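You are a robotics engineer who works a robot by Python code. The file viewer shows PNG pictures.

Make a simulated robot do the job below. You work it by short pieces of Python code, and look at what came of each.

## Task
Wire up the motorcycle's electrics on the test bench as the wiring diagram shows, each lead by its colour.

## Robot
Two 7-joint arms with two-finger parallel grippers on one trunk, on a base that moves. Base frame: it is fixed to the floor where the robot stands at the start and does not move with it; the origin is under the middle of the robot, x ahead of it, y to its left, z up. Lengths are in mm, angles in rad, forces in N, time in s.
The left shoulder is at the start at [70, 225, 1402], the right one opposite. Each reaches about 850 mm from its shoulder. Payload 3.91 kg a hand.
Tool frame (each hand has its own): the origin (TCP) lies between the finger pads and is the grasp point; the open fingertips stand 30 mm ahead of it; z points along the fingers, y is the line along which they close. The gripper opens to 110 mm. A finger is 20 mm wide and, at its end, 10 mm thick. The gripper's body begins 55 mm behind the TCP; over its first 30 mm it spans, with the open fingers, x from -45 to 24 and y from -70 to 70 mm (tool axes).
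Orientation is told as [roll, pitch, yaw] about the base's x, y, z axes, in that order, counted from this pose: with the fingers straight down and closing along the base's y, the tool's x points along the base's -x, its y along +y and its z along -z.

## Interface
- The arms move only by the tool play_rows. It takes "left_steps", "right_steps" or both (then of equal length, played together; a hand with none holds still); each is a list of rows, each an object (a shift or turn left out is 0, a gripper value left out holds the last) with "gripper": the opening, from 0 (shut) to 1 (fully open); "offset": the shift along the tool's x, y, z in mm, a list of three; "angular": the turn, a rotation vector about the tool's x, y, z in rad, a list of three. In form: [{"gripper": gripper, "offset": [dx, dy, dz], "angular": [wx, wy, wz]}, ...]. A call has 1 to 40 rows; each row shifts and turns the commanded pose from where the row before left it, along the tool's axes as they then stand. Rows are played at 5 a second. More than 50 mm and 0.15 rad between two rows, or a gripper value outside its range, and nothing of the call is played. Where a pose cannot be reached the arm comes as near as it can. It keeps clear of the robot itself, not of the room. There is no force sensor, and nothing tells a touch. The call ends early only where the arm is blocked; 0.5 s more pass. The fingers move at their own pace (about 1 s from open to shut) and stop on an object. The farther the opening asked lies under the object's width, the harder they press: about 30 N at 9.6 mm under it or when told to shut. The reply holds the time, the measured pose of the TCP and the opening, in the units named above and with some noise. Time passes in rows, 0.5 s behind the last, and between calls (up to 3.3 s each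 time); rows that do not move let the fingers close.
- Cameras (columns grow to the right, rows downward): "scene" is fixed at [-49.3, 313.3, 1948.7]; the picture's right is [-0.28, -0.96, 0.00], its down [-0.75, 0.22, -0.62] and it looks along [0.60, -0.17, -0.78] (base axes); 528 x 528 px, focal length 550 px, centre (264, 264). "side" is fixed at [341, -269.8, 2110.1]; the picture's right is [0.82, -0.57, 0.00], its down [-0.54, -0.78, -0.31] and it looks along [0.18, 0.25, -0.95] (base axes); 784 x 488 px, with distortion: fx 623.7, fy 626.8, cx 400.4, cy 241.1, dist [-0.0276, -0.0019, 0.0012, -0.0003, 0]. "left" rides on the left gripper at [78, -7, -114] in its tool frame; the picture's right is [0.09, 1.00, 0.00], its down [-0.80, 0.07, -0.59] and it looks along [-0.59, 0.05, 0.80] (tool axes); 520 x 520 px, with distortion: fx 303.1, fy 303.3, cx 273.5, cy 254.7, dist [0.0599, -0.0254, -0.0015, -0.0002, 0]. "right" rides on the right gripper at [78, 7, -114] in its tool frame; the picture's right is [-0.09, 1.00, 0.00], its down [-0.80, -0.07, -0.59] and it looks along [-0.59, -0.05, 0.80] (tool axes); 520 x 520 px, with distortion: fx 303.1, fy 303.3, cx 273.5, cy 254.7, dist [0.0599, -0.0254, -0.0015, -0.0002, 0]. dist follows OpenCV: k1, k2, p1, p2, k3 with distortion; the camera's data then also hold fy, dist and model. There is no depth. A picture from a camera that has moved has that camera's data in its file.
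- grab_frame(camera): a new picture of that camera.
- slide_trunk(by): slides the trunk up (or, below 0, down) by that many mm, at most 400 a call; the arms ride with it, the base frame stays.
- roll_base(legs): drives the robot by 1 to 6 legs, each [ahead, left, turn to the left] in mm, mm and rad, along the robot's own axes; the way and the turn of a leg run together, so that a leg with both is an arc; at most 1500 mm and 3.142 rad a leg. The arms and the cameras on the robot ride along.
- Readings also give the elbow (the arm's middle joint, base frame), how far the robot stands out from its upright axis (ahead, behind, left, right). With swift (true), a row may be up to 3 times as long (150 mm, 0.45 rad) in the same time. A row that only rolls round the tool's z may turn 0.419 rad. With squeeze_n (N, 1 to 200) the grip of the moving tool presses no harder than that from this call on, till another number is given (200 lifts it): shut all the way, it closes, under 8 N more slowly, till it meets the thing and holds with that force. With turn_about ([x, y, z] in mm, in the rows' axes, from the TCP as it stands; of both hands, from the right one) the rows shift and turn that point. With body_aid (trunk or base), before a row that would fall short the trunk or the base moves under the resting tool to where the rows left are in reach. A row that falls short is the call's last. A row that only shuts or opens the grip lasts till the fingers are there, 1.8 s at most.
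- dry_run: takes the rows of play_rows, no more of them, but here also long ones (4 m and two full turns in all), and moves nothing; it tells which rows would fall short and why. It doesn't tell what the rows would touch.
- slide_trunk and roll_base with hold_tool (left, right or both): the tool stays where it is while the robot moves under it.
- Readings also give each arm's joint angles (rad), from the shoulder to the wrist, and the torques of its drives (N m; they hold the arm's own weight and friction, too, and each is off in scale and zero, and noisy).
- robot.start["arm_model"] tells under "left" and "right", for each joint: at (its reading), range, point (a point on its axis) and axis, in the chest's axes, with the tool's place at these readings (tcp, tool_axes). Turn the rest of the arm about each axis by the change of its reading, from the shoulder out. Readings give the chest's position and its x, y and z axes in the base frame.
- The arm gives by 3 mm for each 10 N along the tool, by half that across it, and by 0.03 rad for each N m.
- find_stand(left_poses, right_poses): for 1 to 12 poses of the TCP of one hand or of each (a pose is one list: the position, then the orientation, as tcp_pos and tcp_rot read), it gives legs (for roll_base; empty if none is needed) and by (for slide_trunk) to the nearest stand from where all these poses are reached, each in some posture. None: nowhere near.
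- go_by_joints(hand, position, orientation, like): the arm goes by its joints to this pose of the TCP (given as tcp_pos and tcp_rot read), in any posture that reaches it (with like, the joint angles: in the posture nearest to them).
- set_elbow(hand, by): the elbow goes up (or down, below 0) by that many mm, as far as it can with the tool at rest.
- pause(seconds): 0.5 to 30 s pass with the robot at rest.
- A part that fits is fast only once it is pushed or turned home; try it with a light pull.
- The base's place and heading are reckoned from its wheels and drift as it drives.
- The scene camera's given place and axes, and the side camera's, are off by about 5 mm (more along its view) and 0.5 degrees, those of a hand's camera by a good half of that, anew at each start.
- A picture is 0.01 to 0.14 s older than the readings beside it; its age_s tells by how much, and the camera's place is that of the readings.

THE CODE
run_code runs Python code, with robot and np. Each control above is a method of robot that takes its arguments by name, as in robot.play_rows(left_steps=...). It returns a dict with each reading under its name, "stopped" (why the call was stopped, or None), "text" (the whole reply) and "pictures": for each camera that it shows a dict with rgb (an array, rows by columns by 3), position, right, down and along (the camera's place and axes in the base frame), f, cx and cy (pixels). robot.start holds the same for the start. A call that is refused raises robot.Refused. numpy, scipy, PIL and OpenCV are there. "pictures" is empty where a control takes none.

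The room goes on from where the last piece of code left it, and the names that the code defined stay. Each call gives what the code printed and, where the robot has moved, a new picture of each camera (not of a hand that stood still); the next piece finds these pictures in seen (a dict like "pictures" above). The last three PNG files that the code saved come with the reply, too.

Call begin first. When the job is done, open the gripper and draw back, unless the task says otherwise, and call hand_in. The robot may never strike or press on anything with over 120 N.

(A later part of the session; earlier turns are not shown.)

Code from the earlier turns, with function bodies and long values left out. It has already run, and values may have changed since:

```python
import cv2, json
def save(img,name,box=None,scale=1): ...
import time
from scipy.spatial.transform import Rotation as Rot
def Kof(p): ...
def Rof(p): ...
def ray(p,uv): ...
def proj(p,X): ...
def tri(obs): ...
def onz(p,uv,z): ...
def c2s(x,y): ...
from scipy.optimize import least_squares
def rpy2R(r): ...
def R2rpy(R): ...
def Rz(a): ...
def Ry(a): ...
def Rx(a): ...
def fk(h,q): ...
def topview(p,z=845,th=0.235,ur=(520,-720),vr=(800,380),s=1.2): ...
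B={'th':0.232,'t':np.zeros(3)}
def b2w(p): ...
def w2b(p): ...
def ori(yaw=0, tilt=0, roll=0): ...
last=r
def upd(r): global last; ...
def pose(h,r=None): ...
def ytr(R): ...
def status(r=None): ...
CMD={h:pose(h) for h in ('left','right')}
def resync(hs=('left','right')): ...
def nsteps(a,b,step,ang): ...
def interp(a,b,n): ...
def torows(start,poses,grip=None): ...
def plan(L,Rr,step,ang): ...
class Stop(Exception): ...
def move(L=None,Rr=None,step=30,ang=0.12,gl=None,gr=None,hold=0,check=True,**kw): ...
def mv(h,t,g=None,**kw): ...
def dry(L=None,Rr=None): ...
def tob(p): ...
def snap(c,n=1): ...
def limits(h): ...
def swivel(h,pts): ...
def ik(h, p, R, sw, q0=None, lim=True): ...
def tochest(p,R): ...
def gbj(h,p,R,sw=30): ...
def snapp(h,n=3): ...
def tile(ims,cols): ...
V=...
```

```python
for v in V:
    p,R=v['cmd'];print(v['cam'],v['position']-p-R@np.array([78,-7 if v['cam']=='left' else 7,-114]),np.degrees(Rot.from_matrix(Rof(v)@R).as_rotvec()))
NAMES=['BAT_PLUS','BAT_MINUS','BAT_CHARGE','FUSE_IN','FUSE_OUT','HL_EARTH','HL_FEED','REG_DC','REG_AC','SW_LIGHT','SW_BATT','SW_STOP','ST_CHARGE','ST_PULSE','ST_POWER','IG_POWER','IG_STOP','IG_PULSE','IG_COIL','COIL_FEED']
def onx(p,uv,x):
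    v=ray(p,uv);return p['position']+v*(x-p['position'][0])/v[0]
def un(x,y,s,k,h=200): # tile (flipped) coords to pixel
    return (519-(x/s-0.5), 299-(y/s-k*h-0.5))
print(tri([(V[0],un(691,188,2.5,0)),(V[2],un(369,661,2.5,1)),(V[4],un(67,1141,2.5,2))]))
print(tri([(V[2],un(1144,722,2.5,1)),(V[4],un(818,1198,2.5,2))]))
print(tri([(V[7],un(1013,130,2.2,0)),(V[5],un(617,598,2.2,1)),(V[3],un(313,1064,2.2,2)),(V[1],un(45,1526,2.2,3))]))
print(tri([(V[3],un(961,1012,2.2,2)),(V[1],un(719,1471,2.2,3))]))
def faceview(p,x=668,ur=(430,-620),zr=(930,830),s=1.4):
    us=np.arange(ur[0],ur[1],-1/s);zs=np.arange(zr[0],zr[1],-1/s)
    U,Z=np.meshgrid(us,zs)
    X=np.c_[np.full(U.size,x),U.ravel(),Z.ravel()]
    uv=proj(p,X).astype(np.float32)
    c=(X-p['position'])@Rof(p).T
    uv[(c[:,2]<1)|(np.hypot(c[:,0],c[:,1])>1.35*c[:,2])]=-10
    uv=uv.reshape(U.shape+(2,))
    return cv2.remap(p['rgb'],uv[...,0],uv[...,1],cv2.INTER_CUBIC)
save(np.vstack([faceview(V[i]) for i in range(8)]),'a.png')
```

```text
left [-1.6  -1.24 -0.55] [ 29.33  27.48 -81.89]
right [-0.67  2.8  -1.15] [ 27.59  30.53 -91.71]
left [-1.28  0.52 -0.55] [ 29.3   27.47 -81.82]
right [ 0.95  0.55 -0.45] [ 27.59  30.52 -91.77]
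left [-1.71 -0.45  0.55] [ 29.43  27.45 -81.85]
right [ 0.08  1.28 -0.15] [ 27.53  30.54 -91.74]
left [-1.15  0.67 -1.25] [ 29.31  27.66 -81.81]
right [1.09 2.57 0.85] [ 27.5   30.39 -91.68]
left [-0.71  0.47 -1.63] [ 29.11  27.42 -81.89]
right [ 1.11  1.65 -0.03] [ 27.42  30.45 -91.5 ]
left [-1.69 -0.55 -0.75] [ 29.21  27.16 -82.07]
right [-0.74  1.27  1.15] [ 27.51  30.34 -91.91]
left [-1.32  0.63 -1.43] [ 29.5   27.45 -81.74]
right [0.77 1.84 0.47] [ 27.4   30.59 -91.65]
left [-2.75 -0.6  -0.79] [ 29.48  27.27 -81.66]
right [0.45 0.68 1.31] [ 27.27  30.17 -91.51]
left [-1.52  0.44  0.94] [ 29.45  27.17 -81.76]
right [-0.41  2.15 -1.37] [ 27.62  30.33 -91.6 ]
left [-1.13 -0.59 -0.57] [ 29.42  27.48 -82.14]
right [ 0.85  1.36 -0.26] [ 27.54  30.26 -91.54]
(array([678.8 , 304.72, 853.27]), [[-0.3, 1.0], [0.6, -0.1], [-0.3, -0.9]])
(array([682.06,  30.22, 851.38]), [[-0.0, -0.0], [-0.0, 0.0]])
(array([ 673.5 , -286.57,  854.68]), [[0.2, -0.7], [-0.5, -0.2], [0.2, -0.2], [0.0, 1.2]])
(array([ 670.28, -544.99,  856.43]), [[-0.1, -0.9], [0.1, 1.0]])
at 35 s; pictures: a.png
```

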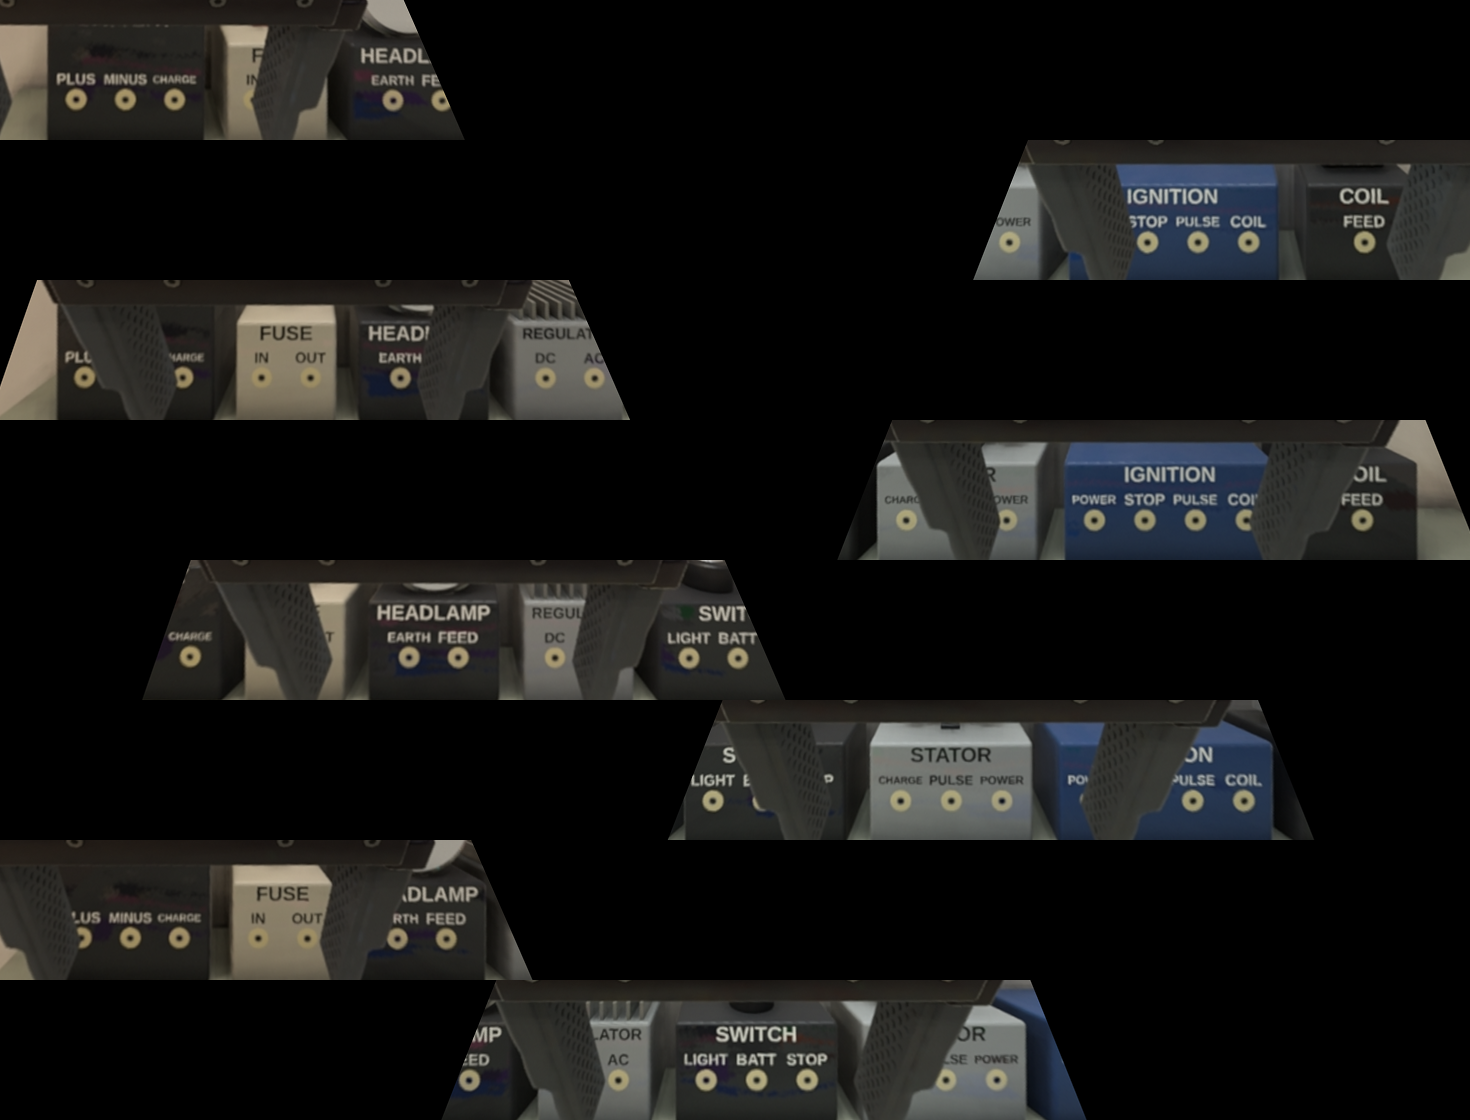

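```python
SOCK={}
ys=[378,341,304,241,204,141,104,34,-3,-72,-109,-146,-213,-250,-287,-351,-388,-425,-462,-545]
for n,y in zip(NAMES,ys): SOCK[n]=np.array([676+y*0.008,y,853.5])
from scipy import ndimage as ndi
def patch(p,X,half,s,img=None):
    g=np.arange(-half*s,half*s+1)/s
    A,Bz=np.meshgrid(g,g)
    P3=np.c_[np.full(A.size,X[0]),X[1]-A.ravel(),X[2]-Bz.ravel()]
    uv=proj(p,P3).astype(np.float32).reshape(A.shape+(2,))
    return cv2.remap(p['rgb'] if img is None else img,uv[...,0],uv[...,1],cv2.INTER_CUBIC)
def yellowness(im):
    im=im.astype(np.float32);return (im[...,0]+im[...,1])/2-im[...,2]
def ringT(s,ro=7.8,ri=2.4,half=9.5):
    g=np.arange(-int(half*s),int(half*s)+1)/s;r=np.hypot(*np.meshgrid(g,g))
    return ndi.gaussian_filter(((r<ro)&(r>ri)).astype(np.float32),0.7*s)
def subpk(m):
    j,i=np.unravel_index(np.argmax(m),m.shape)
    if i in (0,m.shape[1]-1) or j in (0,m.shape[0]-1): return None
    dx=0.5*(m[j,i-1]-m[j,i+1])/(m[j,i-1]-2*m[j,i]+m[j,i+1]);dy=0.5*(m[j-1,i]-m[j+1,i])/(m[j-1,i]-2*m[j,i]+m[j+1,i])
    return i+dx,j+dy,m[j,i]
def findsock(p,X,search=8,s=3):
    c=Rof(p)@(X-p['position'])
    if c[2]<30 or np.hypot(c[0],c[1])>1.2*c[2]: return None
    uv=proj(p,X);H,W=p['rgb'].shape[:2]
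    if not(12<uv[0]<W-12 and 12<uv[1]<(285 if p['cam'] in CMD else H-12)): return None
    pa=patch(p,X,10+search,s).astype(np.float32)
    f=yellowness(pa)*1.5+pa.mean(2)*0.5
    T=ringT(s);m=cv2.matchTemplate(f,T,cv2.TM_CCOEFF_NORMED)
    k=subpk(m)
    if k is None: return None
    o=(m.shape[0]-1)/2
    X1=X+np.array([0,-(k[0]-o)/s,-(k[1]-o)/s])
    # refine by point symmetry
    pa=patch(p,X1,11,4).astype(np.float32)
    g=np.arange(-44,45)/4;r=np.hypot(*np.meshgrid(g,g));M=r<9.0
    def res(d):
        q=ndi.shift(pa,(d[1]*4,d[0]*4,0),order=1,mode='nearest');return (q-q[::-1,::-1])[M].ravel()
    sol=least_squares(res,[0.01,0.01],diff_step=None,x_scale=1,max_nfev=8,jac=lambda d:np.stack([(res(d+e)-res(d-e))/0.2 for e in np.eye(2)*0.1],1))
    X2=X1+np.array([0,sol.x[0],sol.x[1]])
    return proj(p,X2),k[2],np.sqrt(np.mean(sol.fun**2)),np.linalg.norm(sol.x)
OBS=[]
for i,v in enumerate(V):
    o=[]
    for n in NAMES:
        d=findsock(v,SOCK[n])
        if d is not None and d[1]>0.7 : o.append('%s %.2f %.1f %.1f'%(n,*d[1:]))
        if d is not None and d[1]>0.75 and d[2]<9: OBS.append((i,n,d[0]))
    print(i,o)
print(len(OBS))
```

```text
0 ['BAT_PLUS 0.99 6.8 0.1', 'BAT_MINUS 0.99 7.1 0.0', 'BAT_CHARGE 0.99 7.4 0.0', 'HL_EARTH 0.97 9.9 0.1']
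1 ['ST_POWER 0.97 9.6 0.1', 'IG_STOP 0.98 9.4 0.0', 'IG_PULSE 0.98 8.5 0.0', 'IG_COIL 0.98 9.6 0.0', 'COIL_FEED 0.99 8.9 0.0']
2 ['BAT_PLUS 0.98 10.3 0.0', 'BAT_CHARGE 0.91 26.7 0.1', 'FUSE_IN 0.81 5.4 0.1', 'FUSE_OUT 0.82 6.3 0.2', 'HL_EARTH 0.97 8.1 0.1', 'REG_DC 0.97 7.6 0.1', 'REG_AC 0.97 7.8 0.2']
3 ['ST_CHARGE 0.96 9.3 0.1', 'ST_POWER 0.85 35.2 0.3', 'IG_POWER 0.98 7.5 0.0', 'IG_STOP 0.98 7.9 0.0', 'IG_PULSE 0.98 7.2 0.0', 'IG_COIL 0.83 39.0 0.7', 'COIL_FEED 0.99 10.1 0.0']
4 ['BAT_CHARGE 0.99 9.0 0.0', 'HL_EARTH 0.97 10.5 0.2', 'HL_FEED 0.98 7.6 0.1', 'REG_DC 0.97 7.2 0.1', 'SW_LIGHT 0.97 8.7 0.1', 'SW_BATT 0.99 9.1 0.0']
5 ['SW_LIGHT 0.99 9.4 0.0', 'ST_CHARGE 0.95 9.1 0.1', 'ST_PULSE 0.96 8.7 0.1', 'ST_POWER 0.93 9.5 0.2', 'IG_PULSE 0.98 9.6 0.0', 'IG_COIL 0.98 9.8 0.0']
6 ['BAT_PLUS 0.71 41.8 0.9', 'BAT_MINUS 0.99 8.2 0.0', 'BAT_CHARGE 0.99 7.5 0.0', 'FUSE_IN 0.82 4.7 0.1', 'FUSE_OUT 0.81 5.7 0.2', 'HL_EARTH 0.97 10.4 0.1', 'HL_FEED 0.98 7.5 0.1']
7 ['REG_AC 0.96 9.6 0.2', 'SW_LIGHT 0.98 8.5 0.1', 'SW_BATT 0.99 8.5 0.1', 'SW_STOP 0.99 10.0 0.1', 'ST_PULSE 0.93 23.0 0.2', 'ST_POWER 0.92 10.9 0.3']
8 ['BAT_PLUS 0.94 19.4 0.1', 'BAT_MINUS 0.99 7.4 0.0', 'BAT_CHARGE 0.99 7.6 0.0', 'FUSE_IN 0.81 6.1 0.1', 'FUSE_OUT 0.76 13.2 0.3', 'HL_FEED 0.97 8.3 0.0', 'REG_DC 0.96 8.2 0.3']
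9 ['SW_BATT 0.99 9.7 0.0', 'SW_STOP 0.99 7.9 0.1', 'ST_CHARGE 0.97 8.8 0.2', 'ST_PULSE 0.96 10.3 0.3', 'IG_PULSE 0.94 9.9 0.1', 'IG_COIL 0.93 12.3 0.1']
10 ['BAT_MINUS 0.97 9.0 0.0', 'BAT_CHARGE 0.97 8.0 0.0', 'FUSE_IN 0.81 6.0 0.2', 'FUSE_OUT 0.80 6.7 0.2', 'HL_FEED 0.99 8.2 0.1']
11 ['SW_BATT 0.95 9.2 0.2', 'SW_STOP 0.97 10.0 0.1', 'ST_CHARGE 0.96 8.3 0.1', 'ST_PULSE 0.95 7.9 0.1', 'ST_POWER 0.95 9.5 0.2', 'IG_POWER 0.96 14.7 0.1', 'IG_STOP 0.99 8.5 0.0']
12 ['BAT_MINUS 0.95 7.3 0.1', 'BAT_CHARGE 0.96 7.9 0.1', 'FUSE_IN 0.85 7.7 0.3', 'FUSE_OUT 0.85 6.5 0.3', 'HL_EARTH 0.96 8.6 0.1', 'HL_FEED 0.96 8.1 0.1', 'SW_LIGHT 0.95 8.6 0.1']
13 ['REG_AC 0.96 10.2 0.3', 'SW_STOP 0.97 10.9 0.1', 'ST_CHARGE 0.97 9.3 0.1', 'ST_PULSE 0.97 7.8 0.1', 'ST_POWER 0.95 9.5 0.3', 'IG_POWER 0.95 7.4 0.0', 'IG_STOP 0.96 9.8 0.0', 'COIL_FEED 0.97 10.8 0.0']
14 ['FUSE_IN 0.83 6.5 0.2', 'HL_EARTH 0.97 8.6 0.1', 'HL_FEED 0.98 7.7 0.1', 'REG_DC 0.97 7.8 0.1', 'REG_AC 0.97 7.1 0.1', 'SW_STOP 0.97 7.6 0.0']
15 ['ST_CHARGE 0.97 6.1 0.1', 'ST_POWER 0.97 9.2 0.1', 'IG_POWER 0.98 7.8 0.0', 'IG_STOP 0.98 7.4 0.0', 'IG_PULSE 0.97 8.1 0.0', 'IG_COIL 0.97 8.9 0.0']
16 ['FUSE_IN 0.78 7.3 0.3', 'FUSE_OUT 0.80 6.6 0.2', 'HL_EARTH 0.97 11.3 0.2', 'HL_FEED 0.98 8.8 0.1', 'REG_DC 0.97 7.4 0.1', 'SW_LIGHT 0.97 11.7 0.2']
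17 ['ST_CHARGE 0.97 9.2 0.2', 'ST_PULSE 0.95 8.1 0.1', 'IG_POWER 0.98 7.3 0.0', 'IG_STOP 0.99 8.9 0.0', 'IG_PULSE 0.99 6.6 0.0', 'IG_COIL 0.74 40.3 0.9', 'COIL_FEED 0.99 10.8 0.0']
18 ['BAT_PLUS 0.99 10.4 0.1', 'BAT_CHARGE 0.80 38.4 0.5', 'FUSE_IN 0.78 5.6 0.1', 'FUSE_OUT 0.79 6.3 0.2', 'HL_EARTH 0.74 40.3 0.9', 'HL_FEED 0.99 9.9 0.0', 'REG_DC 0.97 9.0 0.2']
19 ['SW_STOP 0.99 10.6 0.1', 'ST_CHARGE 0.96 7.5 0.1', 'ST_PULSE 0.96 8.9 0.2', 'ST_POWER 0.93 9.5 0.3', 'IG_POWER 0.98 11.5 0.1', 'IG_STOP 0.98 11.1 0.1', 'IG_PULSE 0.98 12.0 0.0']
71
at 35 s; pictures: none, as the robot has not moved
```

```python
OBS=[]
for i,v in enumerate(V):
    for n in NAMES:
        d=findsock(v,SOCK[n])
        if d is not None and d[1]>0.75 and d[2]<12.5: OBS.append((i,n,d[0]))
# nominal mounts
MNT={}
for h in CMD:
    vs=[v for v in V if v['cam']==h]
    Rm=Rot.from_matrix([v['meas'][1].T@Rof(v).T for v in vs]).mean().as_matrix()
    MNT[h]=(np.mean([v['meas'][1].T@(v['position']-v['meas'][0]) for v in vs],0),Rm);print(h,MNT[h][0],Rm.T)
MN0=dict(MNT)
def rv(w): return cv2.Rodrigues(np.array(w,float))[0]
def camfrom(v,tp,m):
    q=dict(v);q['position']=tp[0]+tp[1]@m[0];Rc=tp[1]@m[1];q['right'],q['down'],q['along']=Rc.T;return q
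def toolread(v):
    m=MN0[v['cam']];R=Rof(v).T@m[1].T;return v['position']-R@m[0],R
def avgpose(ps,w=None):
    return np.average([p[0] for p in ps],0,w),Rot.from_matrix([p[1] for p in ps]).mean(w).as_matrix()
for v in V: v['tp']=avgpose([v['meas'],toolread(v)])
def unpack(x):
    so={n:np.array([x[0]+x[1]*x[4+i]/1000,x[4+i],x[2]+x[3]*x[4+i]/1000]) for i,n in enumerate(NAMES)}
    m={h:(MN0[h][0]+x[24+6*k:27+6*k],MN0[h][1]@rv(x[27+6*k:30+6*k]/1000)) for k,h in enumerate(('left','right'))}
    tp=[(v['tp'][0]+x[36+6*i:39+6*i],rv(x[39+6*i:42+6*i]/1000)@v['tp'][1]) for i,v in enumerate(V)]
    return so,m,tp
def resid(x):
    so,m,tp=unpack(x);r=[]
    for i,v in enumerate(V):
        o=[(n,uv) for j,n,uv in OBS if j==i]
        c=camfrom(v,tp[i],m[v['cam']])
        r.append(((proj(c,np.array([so[n] for n,_ in o]))-np.array([uv for _,uv in o]))/0.15).ravel())
    r.append((x[24:36].reshape(2,6)/[3,3,3,6,6,6]).ravel())
    r.append((x[36:].reshape(-1,6)/[.6,.6,.6,2,2,2]).ravel());r.append([x[3]/2])
    return np.concatenate(r)
x0=np.r_[676,8,853.5,0,ys,np.zeros(12+6*len(V))]
t0=time.time();sol=least_squares(resid,x0,loss='soft_l1',f_scale=2,max_nfev=15);x=sol.x;print(time.time()-t0)
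print(x[:4],x[4:24],np.diff(x[4:24]));print(x[24:36].reshape(2,6));print('rms px',np.sqrt(np.mean(sol.fun[:2*len(OBS)]**2))*0.15)
so,m,tp=unpack(x)
for i,v in enumerate(V): print(v['cam'],x[36+6*i:42+6*i],'vs cmd',tp[i][0]-v['cmd'][0],1000*Rot.from_matrix(tp[i][1]@v['cmd'][1].T).as_rotvec())
cov=np.linalg.inv(sol.jac.T@sol.jac);print(np.sqrt(np.diag(cov))[[0,1,2,3,4,*range(24,36)]])
```

```text
left [  77.68   -7.26 -113.78] [[ 0.09  1.   -0.  ]
 [-0.8   0.07 -0.59]
 [-0.59  0.05  0.8 ]]
right [  77.58    6.19 -112.93] [[-0.09  1.    0.  ]
 [-0.8  -0.07 -0.59]
 [-0.59 -0.05  0.8 ]]
11.422494173049927
[677.27   6.11 853.56  -1.47] [ 377.84  340.64  303.44  243.76  207.04  138.69  101.74   29.11   -6.92  -71.42 -108.87 -146.29 -210.88 -248.12 -285.39 -350.28 -387.53 -424.67 -461.84
 -546.68] [-37.2  -37.21 -59.68 -36.72 -68.35 -36.95 -72.63 -36.03 -64.5  -37.45 -37.42 -64.59 -37.24 -37.27 -64.89 -37.25 -37.14 -37.17 -84.84]
[[ 0.95 -0.57 -1.99 -0.64 -3.26 -1.04]
 [-0.84  0.64  0.18  0.44  2.4   2.37]]
rms px 0.1635229026906482
left [-0.31  0.19  0.48  0.18 -0.04 -0.29] vs cmd [-1.79 -1.91  0.83] [-4.82 -5.99 -5.79]
right [-0.11 -1.31  0.41  0.1  -0.06 -0.23] vs cmd [-1.53  1.39  0.84] [ 0.15 -2.69 -7.62]
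left [-0.68 -0.43 -0.42  0.77  0.15 -0.46] vs cmd [-1.85 -0.97 -0.59] [-4.77 -5.65 -5.56]
right [-0.54 -0.69  0.22  0.3   0.03 -0.13] vs cmd [-0.27  0.08  0.58] [ 0.71 -2.5  -7.83]
left [ 0.36 -0.43 -0.99  0.11  0.12 -1.23] vs cmd [-1.68 -1.28 -0.09] [-4.55 -6.26 -6.05]
right [ 0.6   0.44  0.09  0.27 -0.09  0.31] vs cmd [-0.    1.07  0.79] [ 0.2  -2.39 -7.46]
left [-0.53  0.58 -0.29  0.19  0.11 -0.06] vs cmd [-1.65  0.4  -0.27] [-5.92 -6.91 -5.95]
right [ 0.61  0.93 -0.01  0.24 -0.08  0.12] vs cmd [0.75 3.58 1.48] [ 0.2  -1.46 -6.69]
left [-1.15  0.57  0.93 -1.2  -0.01 -0.1 ] vs cmd [-3.07  0.58  0.1 ] [-7.79  0.45 -8.52]
right [-0.34 -0.49 -0.12  0.43  0.05  0.04] vs cmd [-0.25  1.69  0.95] [-2.37  0.27 -5.04]
left [ 0.63 -0.16  0.44 -0.04 -0.16 -0.02] vs cmd [-0.81 -0.86 -0.25] [-1.94 -0.99 -6.82]
right [ 0.94  0.94 -0.79  0.25  0.03  0.29] vs cmd [-0.03  1.49  1.14] [ 3.11  0.03 -6.42]
left [ 1.   -0.98  0.24 -0.6  -0.29 -0.11] vs cmd [-0.12 -0.69 -0.11] [-5.44 -6.4  -3.01]
right [ 0.38  0.76 -0.64  1.4   0.1  -0.42] vs cmd [0.5  2.51 0.98] [-1.53 -1.55 -6.68]
left [ 0.02 -0.5  -0.29 -0.68  0.08 -0.29] vs cmd [-2.1  -0.68 -0.84] [-5.   -3.82 -1.86]
right [-1.22  0.19 -0.63 -0.13  0.31  0.12] vs cmd [-1.59  1.98  0.67] [-1.21  4.04 -3.16]
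left [-0.38  0.73 -0.35 -0.4   0.08 -0.39] vs cmd [-2.18 -0.12  0.72] [-3.52 -2.64 -3.25]
right [-0.83 -0.51  0.64 -0.03  0.    0.21] vs cmd [-1.64  1.6   0.79] [-0.1  -1.96 -2.9 ]
left [ 0.18  1.11  0.87 -0.61 -0.12  0.62] vs cmd [-0.58 -0.66  0.99] [-1.38 -7.87 -8.4 ]
right [ 0.5   0.91  0.15  0.3  -0.06  0.31] vs cmd [0.55 3.39 0.63] [-0.05 -2.47 -2.28]
[0.75 1.96 1.23 1.37 1.08 1.05 1.04 1.33 2.68 1.78 1.41 1.1  1.02 1.31 2.58 1.56 1.42]
at 35 s; pictures: none, as the robot has not moved
```

```python
SOCK,MNT=so,m
VC=[camfrom(v,tp[i],m[v['cam']]) for i,v in enumerate(V)]
def toppatch(p,c,hx=25,hy=45,s=6,z=None,yaw=0):
    # picture up = +x, left = +y
    a=np.arange(hy,-hy,-1/s);b=np.arange(hx,-hx,-1/s);A,Bx=np.meshgrid(a,b)
    X=np.c_[Bx.ravel(),A.ravel(),np.zeros(A.size)]@Rz(np.radians(yaw)).T+np.array(c,float)
    uv=proj(p,X).astype(np.float32)
    cc=(X-p['position'])@Rof(p).T
    uv[(cc[:,2]<1)|(np.hypot(cc[:,0],cc[:,1])>1.35*cc[:,2])]=-10
    uv=uv.reshape(A.shape+(2,))
    return cv2.remap(p['rgb'],uv[...,0],uv[...,1],cv2.INTER_CUBIC)
def grid(im,s,d=10):
    im=im.copy();H,W=im.shape[:2]
    for x in np.arange(W/2%(d*s),W,d*s):
        for y in np.arange(H/2%(d*s),H,d*s): cv2.circle(im,(int(x),int(y)),1,(255,255,255),-1)
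    cv2.drawMarker(im,(W//2,H//2),(0,255,255),0,9,1)
    return im
save(tile([grid(toppatch(VC[i],[574,-162,826],s=5),5) for i in (5,7,9,11,13,19)]+[grid(toppatch(VC[i],[580,385,826],s=5),5) for i in (0,6,8,10,12,2)],3),'a.png')
```

```text
at 35 s; pictures: a.png
```

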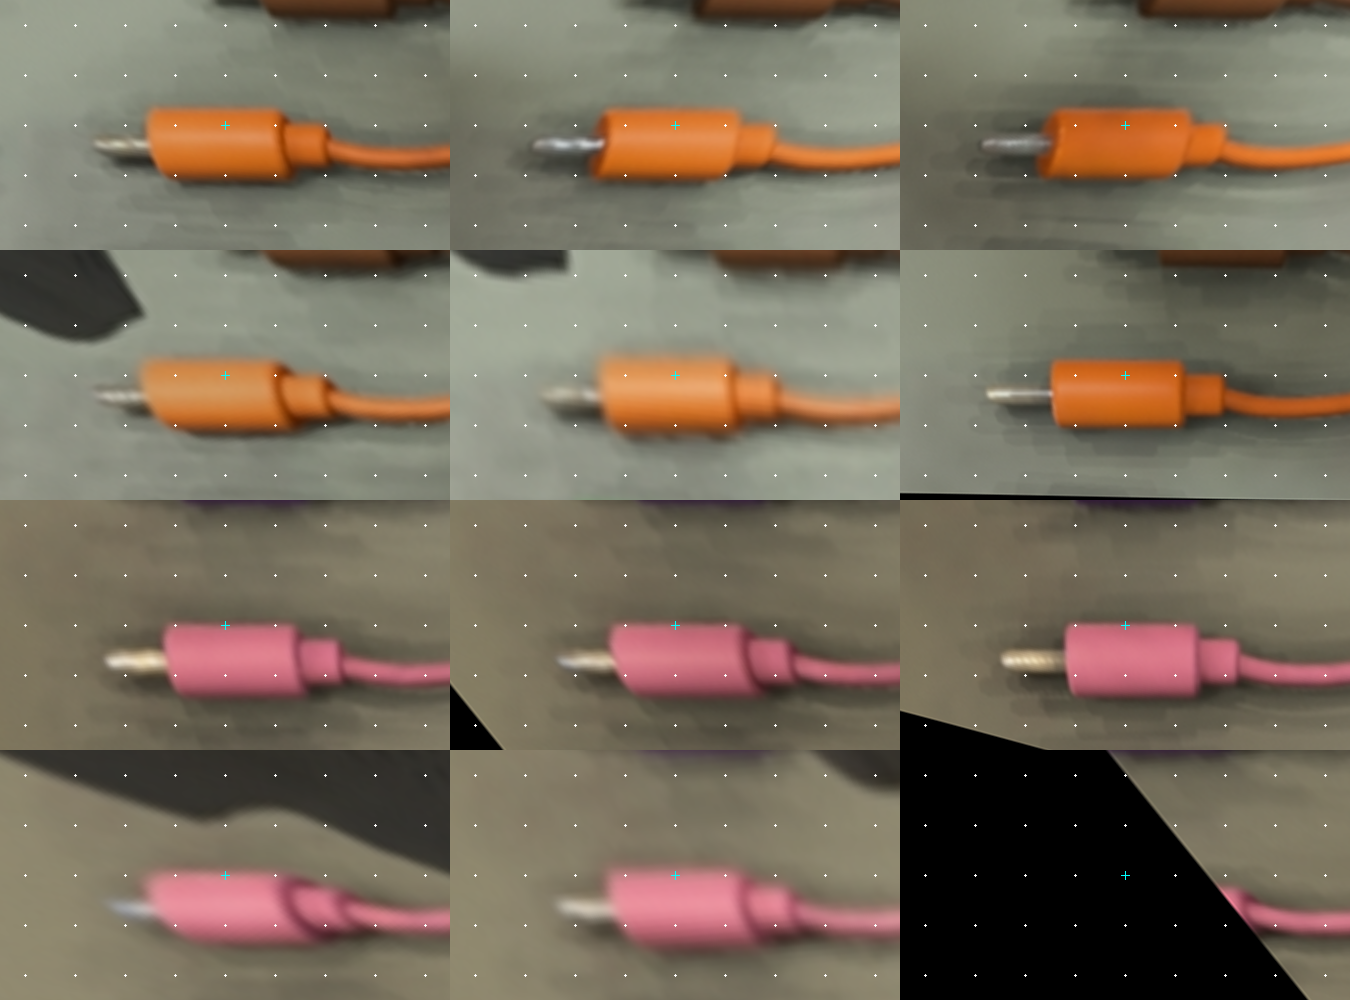

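```python
DIM={'L':26.,'r':6.,'pl':13.,'pr':2.,'rl':8.,'rr':3.6}
def dvec(yaw,pitch): 
    y,p=np.radians([yaw,pitch]);return np.array([np.cos(y)*np.cos(p),np.sin(y)*np.cos(p),np.sin(p)])
def frame(d):
    a=np.cross([0,0,1.],d)
    if np.linalg.norm(a)<1e-3: a=np.array([0,1.,0])
    a/=np.linalg.norm(a);return np.c_[d,a,np.cross(d,a)]
ANG=np.linspace(0,2*np.pi,40,endpoint=False)
def parts(D=None):
    D=D or DIM
    def cyl(x0,x1,r): return np.r_[np.c_[np.full(40,x0),r*np.cos(ANG),r*np.sin(ANG)],np.c_[np.full(40,x1),r*np.cos(ANG),r*np.sin(ANG)]]
    h=D['L']/2
    return [cyl(-h,h,D['r']),cyl(-h-D['rl'],-h,D['rr']),cyl(h,h+D['pl']-0.5,D['pr'])]
def silhouette(p,c,d,use=(0,1),D=None,sp=1.5):
    F=frame(d);PP=parts(D);UV=[proj(p,c+P_@F.T) for P_ in PP]
    Hs=[cv2.convexHull(u.astype(np.float32),returnPoints=False).ravel() for u in UV]
    out=[]
    for k in use:
        u=UV[k];H=Hs[k];cen=u.mean(0);acc=0
        for a,b in zip(H,np.roll(H,-1)):
            e=u[b]-u[a];l=np.linalg.norm(e)
            if l<1e-6: continue
            n=np.array([e[1],-e[0]])/l
            if n@(u[a]-cen)<0: n=-n
            while acc<l:
                t=acc/l;q=u[a]+e*t;acc+=sp
                if any(cv2.pointPolygonTest(UV[j][Hs[j]].astype(np.float32),(float(q[0]),float(q[1])),True)>-1.2 for j in range(3) if j!=k): continue
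                if k==1 and a<40 and b<40: continue
                out.append((k,a,b,t,q[0],q[1],n[0],n[1]))
            acc-=l
    return np.array(out)
def feat(p):
    if '_f' not in p:
        im=np.log(p['rgb'].astype(np.float32)+12)
        l=im.mean(2)
        p['_f']=np.dstack([l*0.6,(im[...,0]-im[...,1]),(im[...,2]-(im[...,0]+im[...,1])/2)])
        im=p['rgb'].astype(np.float32)/100;l=im.mean(2)
        p['_f']=np.dstack([l*0.8,(im[...,0]-im[...,1]),(im[...,2]-(im[...,0]+im[...,1])/2)])
    return p['_f']
FM={}
def edges(p,sil,rng,mask=None):
    ts=np.arange(-rng-1,rng+1.01,0.25)
    X=(sil[:,4,None]+sil[:,6,None]*ts).astype(np.float32);Y=(sil[:,5,None]+sil[:,7,None]*ts).astype(np.float32)
    f=cv2.remap(feat(p),X,Y,cv2.INTER_CUBIC)
    g=np.linalg.norm(ndi.gaussian_filter1d(f,2.5,axis=1,order=1),axis=2)*4
    gi=g[:,4:-4]*np.exp(-0.5*(ts[4:-4]/(rng*1.2))**2)
    k=gi.argmax(1)+4;i=np.arange(len(k))
    a,b,c=g[i,k-1],g[i,k],g[i,k+1]
    t=ts[k]+0.25*np.clip(0.5*(a-c)/np.minimum(a-2*b+c,-1e-9),-2,2)
    ok=(k>4)&(k<len(ts)-5)&(b>0.03)
    H,W=p['rgb'].shape[:2]
    ok&=(X.min(1)>1)&(X.max(1)<W-2)&(Y.min(1)>1)&(Y.max(1)<H-2)
    if mask is not None: ok&=~mask[np.clip(sil[:,5].round().astype(int),0,H-1),np.clip(sil[:,4].round().astype(int),0,W-1)]
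    return t,ok,b
def modelpts(sil,D=None):
    PP=np.array(parts(D));k,a,b=sil[:,:3].T.astype(int);t=sil[:,3:4]
    return PP[k,a]*(1-t)+PP[k,b]*t
def fitplug(views,x0,sig,rngs=(6,4,2.5,1.5),use=(0,1),masks=None,fitdim=False,prior=None):
    # x = cx,cy,cz,yaw,pitch
    x=np.array(x0,float);pr=np.array(x0 if prior is None else prior,float);sig=np.array(sig,float);D=dict(DIM)
    if fitdim: x=np.r_[x,D['L'],D['r']];pr=np.r_[pr,D['L'],D['r']];sig=np.r_[sig,3,2]
    getD=lambda x:(dict(DIM,L=x[5],r=x[6]) if fitdim else DIM)
    for rng in rngs:
        data=[]
        for j,p in enumerate(views):
            sil=silhouette(p,x[:3],dvec(*x[3:5]),use,getD(x))
            if len(sil)==0: continue
            t,ok,st=edges(p,sil,rng,None if masks is None else masks[j])
            if ok.sum()>5: data.append((p,sil[ok],sil[ok,4:6]+sil[ok,6:8]*t[ok,None]))
        if not data: return None,None,0
        def f(x):
            F=frame(dvec(*x[3:5]))
            return np.concatenate([((proj(p,x[:3]+modelpts(sil,getD(x))@F.T)-q)*sil[:,6:8]).sum(1)/0.7 for p,sil,q in data]+[(x-pr)/sig])
        s=least_squares(f,x,loss='cauchy',f_scale=max(0.7,rng/3),max_nfev=12);x=s.x
    e=s.fun[:-len(x)]*0.7
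    return x,float(np.median(np.abs(e))),len(e)
def drawplug(p,x,s=6,half=45,cen=None,flip=True,extra=()):
    uv=proj(p,x[:3]) if cen is None else np.array(cen);x0,y0=int(uv[0])-half,int(uv[1])-half
    im=cv2.warpAffine(p['rgb'],np.array([[s,0,(0.5-x0)*s-0.5],[0,s,(0.5-y0)*s-0.5]]),(2*half*s,2*half*s),flags=cv2.INTER_CUBIC)
    if x is not None:
        for q in silhouette(p,x[:3],dvec(*x[3:5]),(0,1,2))[:,4:6]:
            cv2.circle(im,(int(round((q[0]-x0+0.5)*s-0.5)),int(round((q[1]-y0+0.5)*s-0.5))),1,(0,255,255),-1)
    for X in extra:
        q=proj(p,X);cv2.circle(im,(int(round((q[0]-x0+0.5)*s-0.5)),int(round((q[1]-y0+0.5)*s-0.5))),1,(255,0,255),-1)
    return im[::-1,::-1].copy() if flip else im
xo,e,n=fitplug([VC[i] for i in (5,7,9,11,13,19)],[570,-161,826,90,0],[5,5,5,10,10],fitdim=True);print(xo,e,n)
xp,e,n=fitplug([VC[i] for i in (0,6,8,10,12)],[573,383,826,90,0],[5,5,5,10,10],fitdim=True);print(xp,e,n)
save(tile([drawplug(VC[i],xo,4,55) for i in (7,11,19)]+[drawplug(VC[i],xp,4,55) for i in (0,8,12)],3),'a.png')
```

```text
[ 571.39 -160.48  824.08   88.21   -2.29   24.96    5.77] 0.195075974645901 465
[574.94 383.82 823.24  87.33  -3.32  24.91   5.85] 0.18802150633589212 343
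at 35 s; pictures: a.png
```

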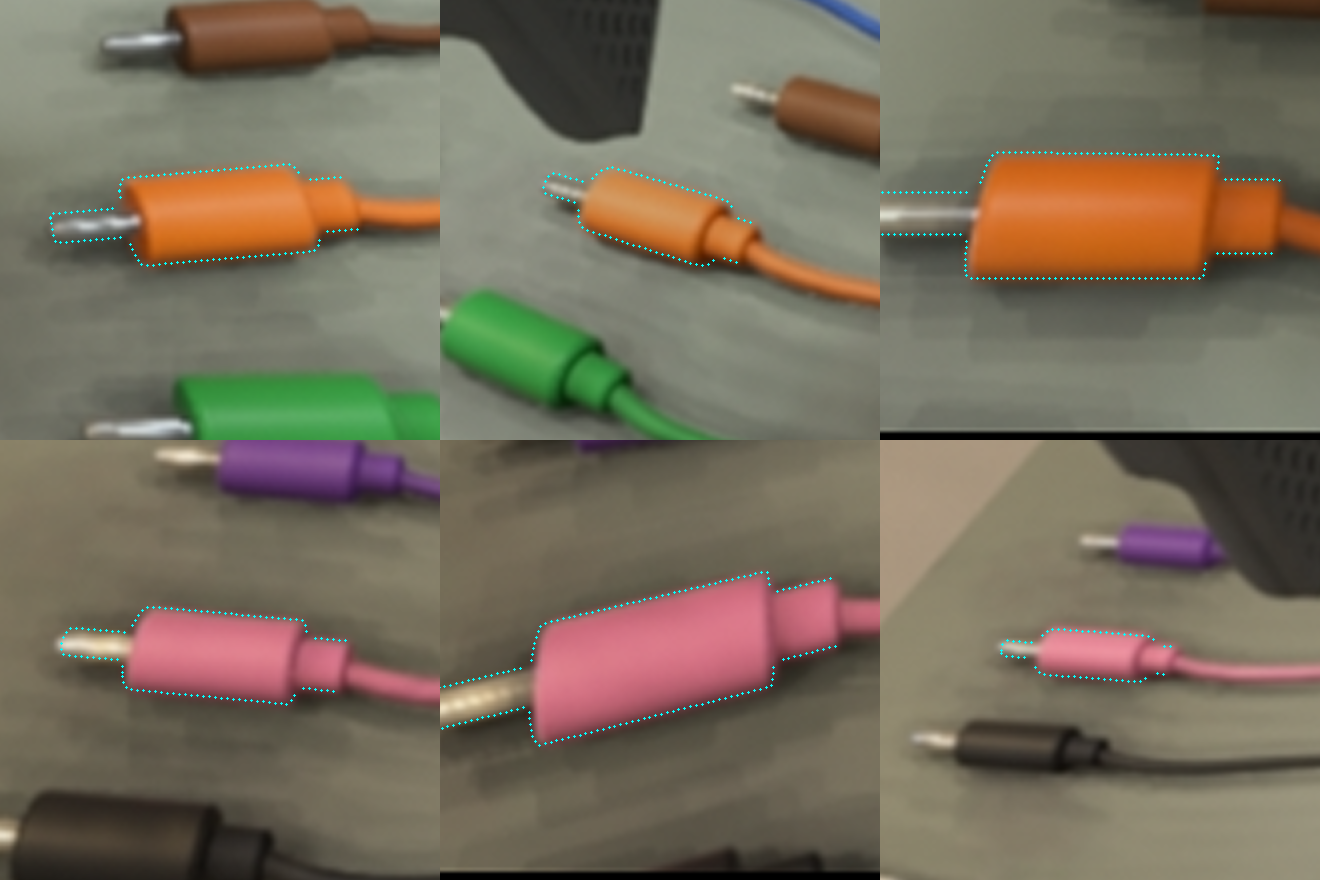

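```python
DIM.update(L=25.,r=5.8,pl=14.,pr=2.,rl=7.5,rr=3.5)
xo,e,n=fitplug([VC[i] for i in (5,7,9,11,13,19)],[571,-160.5,824,90,0],[5,5,5,10,0.01]);print(xo,e,n)
xp,e,n=fitplug([VC[i] for i in (0,6,8,10,12)],[574,384,824,90,0],[5,5,5,10,0.01]);print(xp,e,n)
def toolcam(h,v):
    return camfrom(v,(np.zeros(3),np.eye(3)),MNT[h])
def zoom(p,box,s,pts=(),flip=True):
    x0,y0,x1,y1=box
    im=cv2.warpAffine(p['rgb'],np.array([[s,0,(0.5-x0)*s-0.5],[0,s,(0.5-y0)*s-0.5]]),(int((x1-x0)*s),int((y1-y0)*s)),flags=cv2.INTER_CUBIC)
    for X in pts:
        q=proj(p,X);cv2.circle(im,(int(round((q[0]-x0+0.5)*s-0.5)),int(round((q[1]-y0+0.5)*s-0.5))),1,(0,255,255),-1)
    return im[::-1,::-1].copy() if flip else im
def fpts(op):
    P_=[]
    for sg in (-1,1):
        for z in np.arange(-20,31,2.5):
            P_+=[[10,sg*op/2,z],[-10,sg*op/2,z]]
        for x_ in np.arange(-10,11,2.5): P_+=[[x_,sg*op/2,30]]
        for y_ in np.arange(0,11,2.5): P_+=[[10,sg*(op/2+y_),30]]
    return np.array(P_,float)
ims=[zoom(toolcam(v['cam'],v),(100,160,460,300),4,fpts(110)) for v in (V[12],V[13])]
save(np.vstack(ims),'a.png')
move(L=([520,200,960],ori(0,15)),Rr=([520,-230,960],ori(0,15)),gl=24,gr=24,hold=4);status()
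F24={h:snapp(h) for h in CMD}
save(np.hstack([zoom(toolcam(h,F24[h]),(200,160,350,310),5,fpts(24)) for h in CMD]),'b.png')
```

```text
[ 571.41 -160.52  824.04   89.58   -0.  ] 0.18697434721269693 463
[574.96 383.75 823.22  89.56  -0.  ] 0.19880064960938018 349
left [519.59 199.07 958.8 ] yaw/tilt/roll [-0.35 15.13 -0.22] open 23.8 elbow [ 135.51  258.26 1110.4 ] q [ 0.16  0.11 -0.    1.59 -0.9  -1.43  0.9 ]
right [ 519.78 -228.12  961.2 ] yaw/tilt/roll [-0.32 15.01 -0.11] open 24.6 elbow [ 197.85 -382.95 1178.7 ] q [ 0.44  0.59 -0.5   1.52 -1.31 -0.95  1.75]
base [-0.12  2.08] -0.001 chest z 1403.6 t 36.3
at 36 s; pictures: scene, right, left, side, a.png, b.png
```

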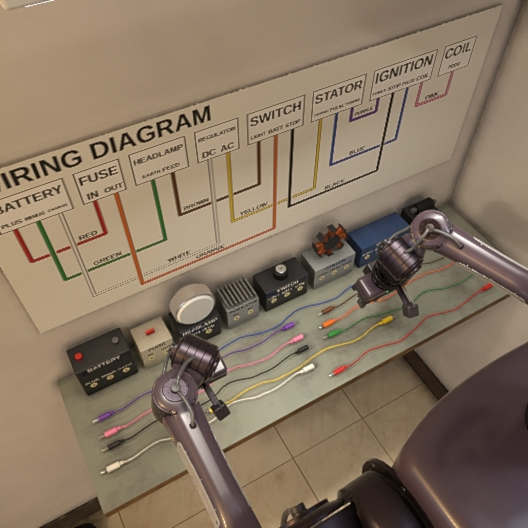

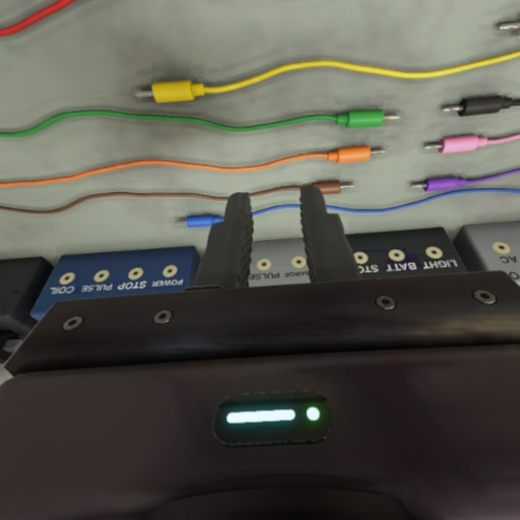

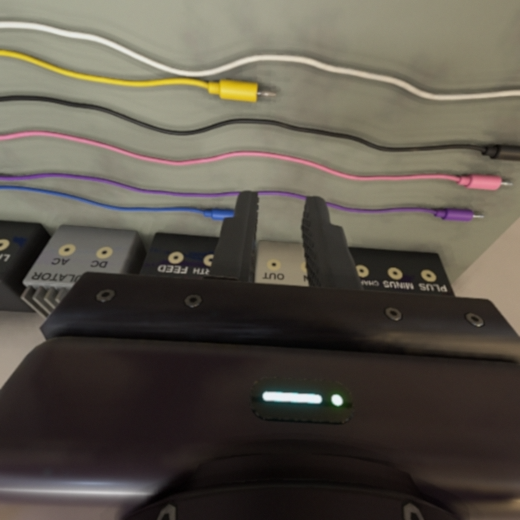

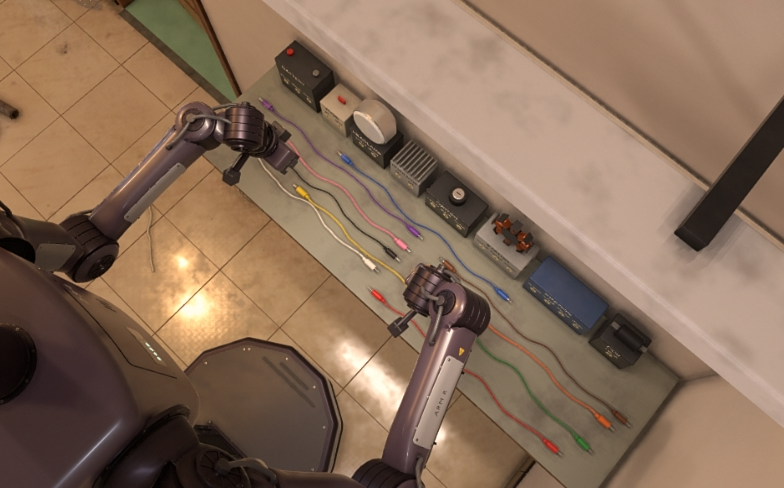

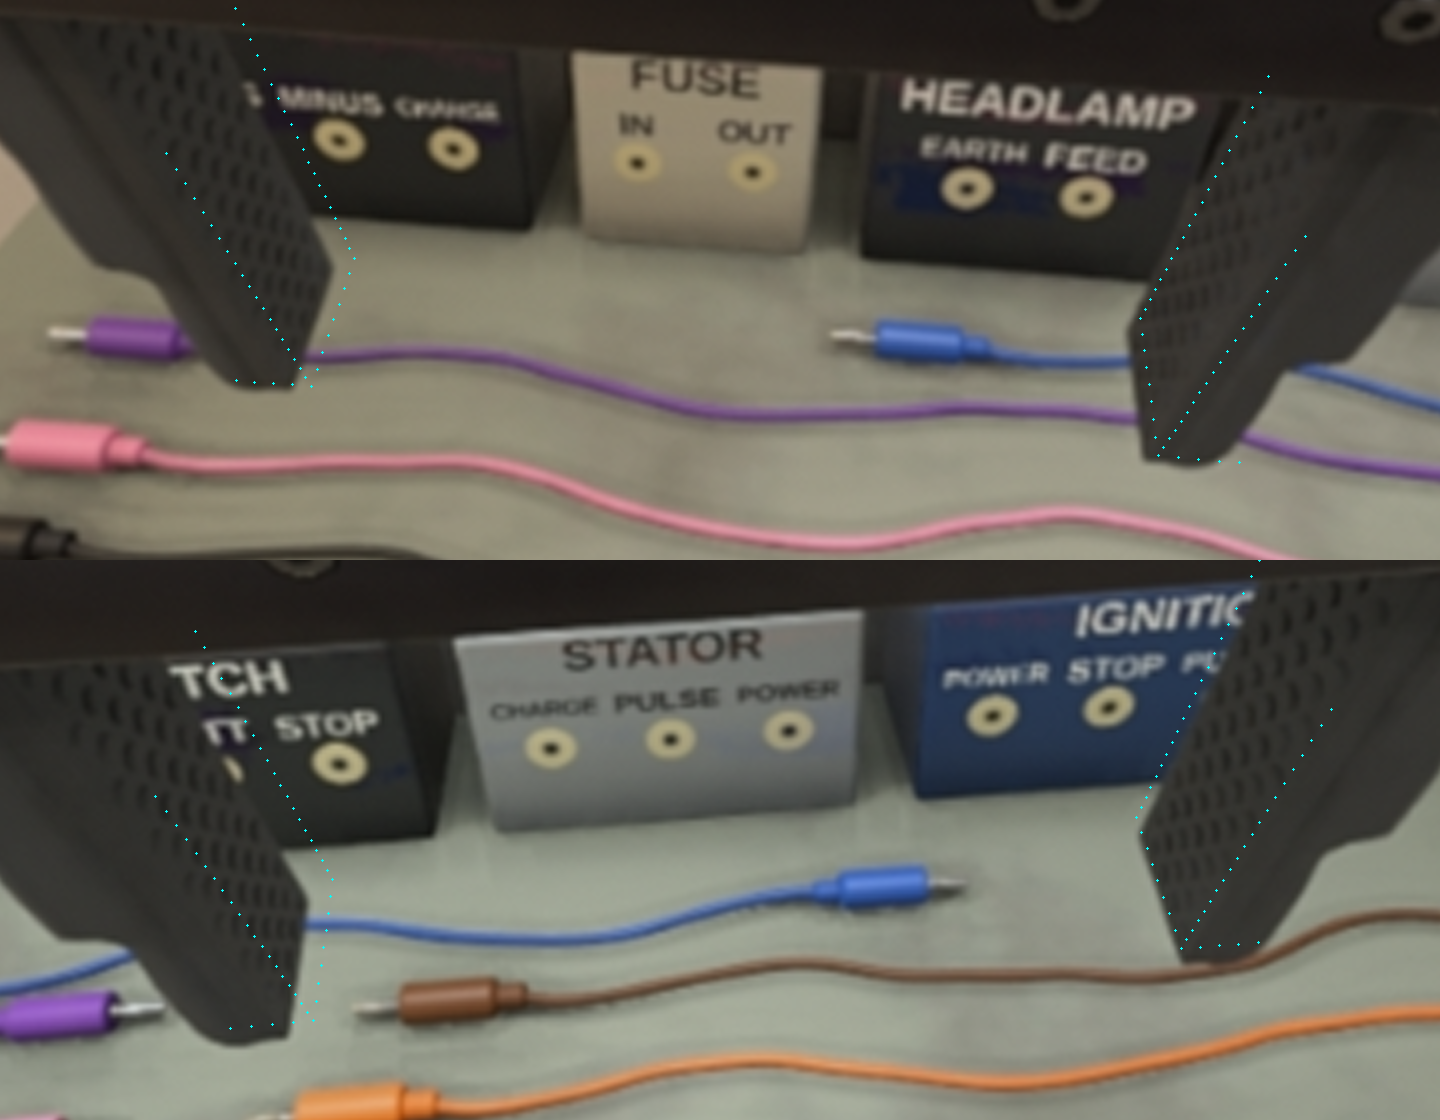

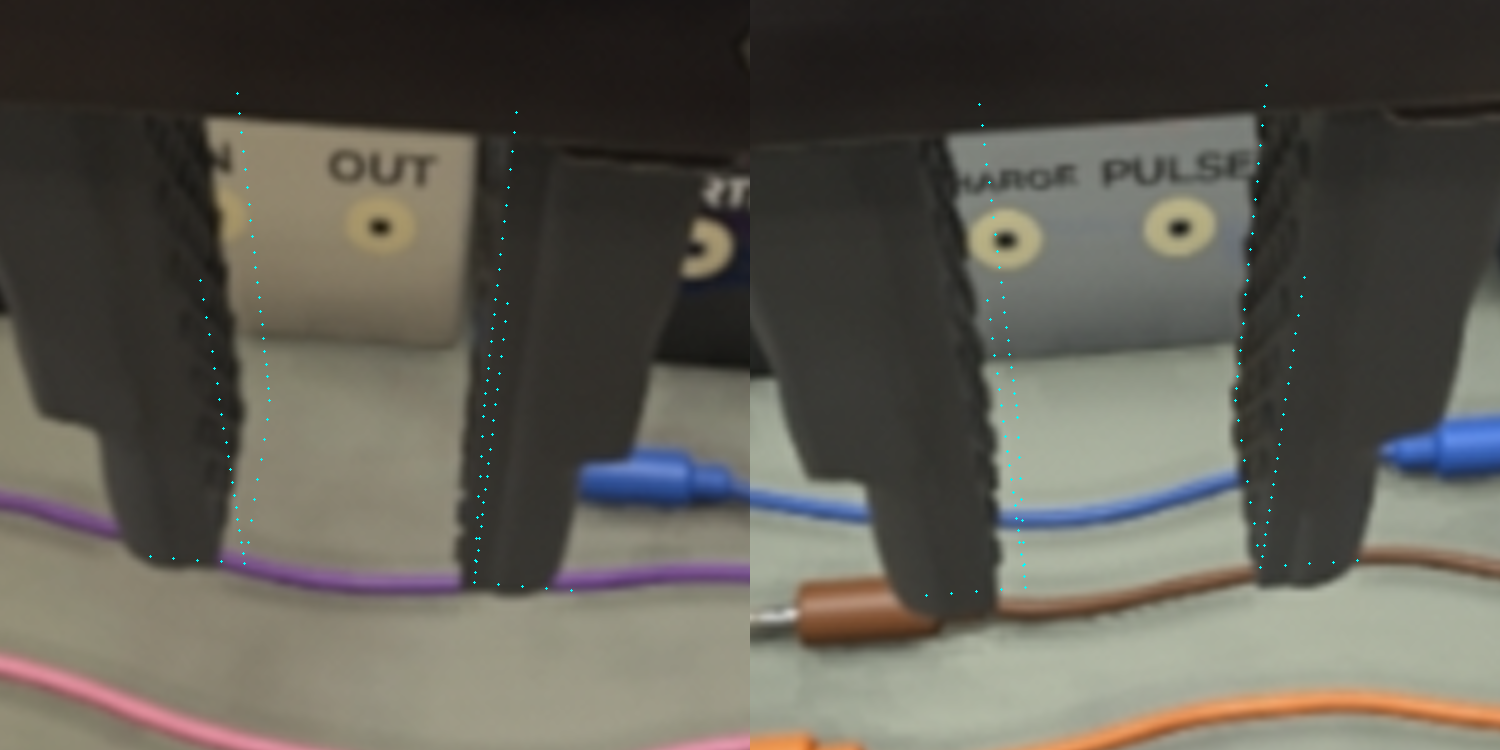

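```python
def unz(x,y,box,s,flip=True):
    x0,y0,x1,y1=box;W,H=int((x1-x0)*s),int((y1-y0)*s)
    if flip: x,y=W-1-x,H-1-y
    return np.array([(x+0.5)/s-0.5+x0,(y+0.5)/s-0.5+y0])
bx=(100,160,460,300);bx2=(200,160,350,310)
FO={'left':[((1,1,110),unz(291,388,bx,4)),((-1,1,110),unz(333,267,bx,4)),((1,-1,110),unz(1144,460,bx,4)),((-1,-1,110),unz(1128,330,bx,4)),
            ((1,1,24),unz(218,568,bx2,5)),((1,-1,24),unz(460,590,bx2,5))],
    'right':[((1,1,110),unz(288,1037-560,bx,4)),((-1,1,110),unz(308,903-560,bx,4)),((1,-1,110),unz(1182,964-560,bx,4)),((-1,-1,110),unz(1140,835-560,bx,4)),
            ((1,1,24),unz(996-750,612,bx2,5)),((1,-1,24),unz(1258-750,586,bx2,5))]}
nV=len(V)
def resid2(x):
    so,m,tp=unpack(x);r=[];ex=x[36+6*nV:]
    for i,v in enumerate(V):
        o=[(n,uv) for j,n,uv in OBS if j==i]
        k=0 if v['cam']=='left' else 1
        c=camfrom(v,(tp[i][0]+ex[3*k:3*k+3],tp[i][1]),m[v['cam']])
        r.append(((proj(c,np.array([so[n] for n,_ in o]))-np.array([uv for _,uv in o]))/0.15).ravel())
    r.append((x[24:36].reshape(2,6)/[3,3,3,6,6,6]).ravel())
    r.append((x[36:36+6*nV].reshape(-1,6)/[.6,.6,.6,2,2,2]).ravel());r.append([x[3]/2])
    r.append(ex/np.r_[[1.5]*6,1,0.7,0.4])
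    for h in CMD:
        c=camfrom(F24[h],(np.zeros(3),np.eye(3)),m[h])
        X=np.array([[a*(10+ex[6]),b*(op/2+ex[8]),30+ex[7]] for (a,b,op),_ in FO[h]])
        r.append(((proj(c,X)-np.array([uv for _,uv in FO[h]]))/0.5).ravel())
    return np.concatenate(r)
sol2=least_squares(resid2,np.r_[x,np.zeros(9)],loss='soft_l1',f_scale=2,max_nfev=12);x2=sol2.x
print(x2[:4],x2[4:24],np.diff(x2[4:24]));print(x2[24:36].reshape(2,6),x2[-9:]);print('rms px',np.sqrt(np.mean(sol2.fun[:2*len(OBS)]**2))*0.15,sol2.fun[-24:]*0.5)
so,m,tp=unpack(x2);SOCK,MNT=so,m
BIAS={'left':x2[-9:-6].copy(),'right':x2[-6:-3].copy()}
VC=[camfrom(v,(tp[i][0]+BIAS[v['cam']],tp[i][1]),m[v['cam']]) for i,v in enumerate(V)]
for h in CMD:
    d=np.array([tp[i][0]+BIAS[h]-v['cmd'][0] for i,v in enumerate(V) if v['cam']==h]);print(h,d.mean(0),d.std(0))
xo,e,n=fitplug([VC[i] for i in (5,7,9,11,13,19)],[571,-160.5,824,90,0],[5,5,5,10,0.01]);print(xo,e,n)
xp,e,n=fitplug([VC[i] for i in (0,6,8,10,12)],[574,384,824,90,0],[5,5,5,10,0.01]);print(xp,e,n)
save(np.vstack([zoom(toolcam(v['cam'],v),(100,160,460,300),4,fpts(110)) for v in (V[12],V[13])]),'a.png')
```

```text
[677.92   1.83 855.17   0.17] [ 376.15  339.08  301.97  242.34  205.25  137.1   100.04   26.89  -10.16  -74.74 -111.85 -148.94 -213.08 -250.15 -287.22 -351.81 -388.86 -425.85 -462.85
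 -547.28] [-37.08 -37.11 -59.63 -37.09 -68.14 -37.07 -73.15 -37.05 -64.59 -37.11 -37.08 -64.14 -37.07 -37.07 -64.59 -37.05 -36.99 -37.   -84.43]
[[ 0.83 -2.41 -3.54 -2.8  -5.15 -2.37]
 [-4.   -1.85  0.58  2.63  7.04  2.05]] [-0.34  0.66  0.2   0.34 -0.66 -0.2  -0.49 -0.03  0.93]
rms px 0.04504428752813513 [-0.03 -0.29 -0.08 -0.24 -0.08  0.06 -0.1   0.05  0.31  0.06 -0.29  0.41  0.15 -0.31 -0.05  0.54 -0.01 -0.04  0.15 -0.32 -0.65  0.6   0.39 -0.35]
left [-1.87 -0.    0.19] [0.67 0.66 0.71]
right [-0.01  1.08  0.75] [0.58 0.88 0.42]
[ 573.38 -163.47  825.59   89.74   -0.  ] 0.1630155885022992 464
[574.52 381.91 825.31  89.67  -0.  ] 0.14807173010411023 353
at 36 s; pictures: a.png
```

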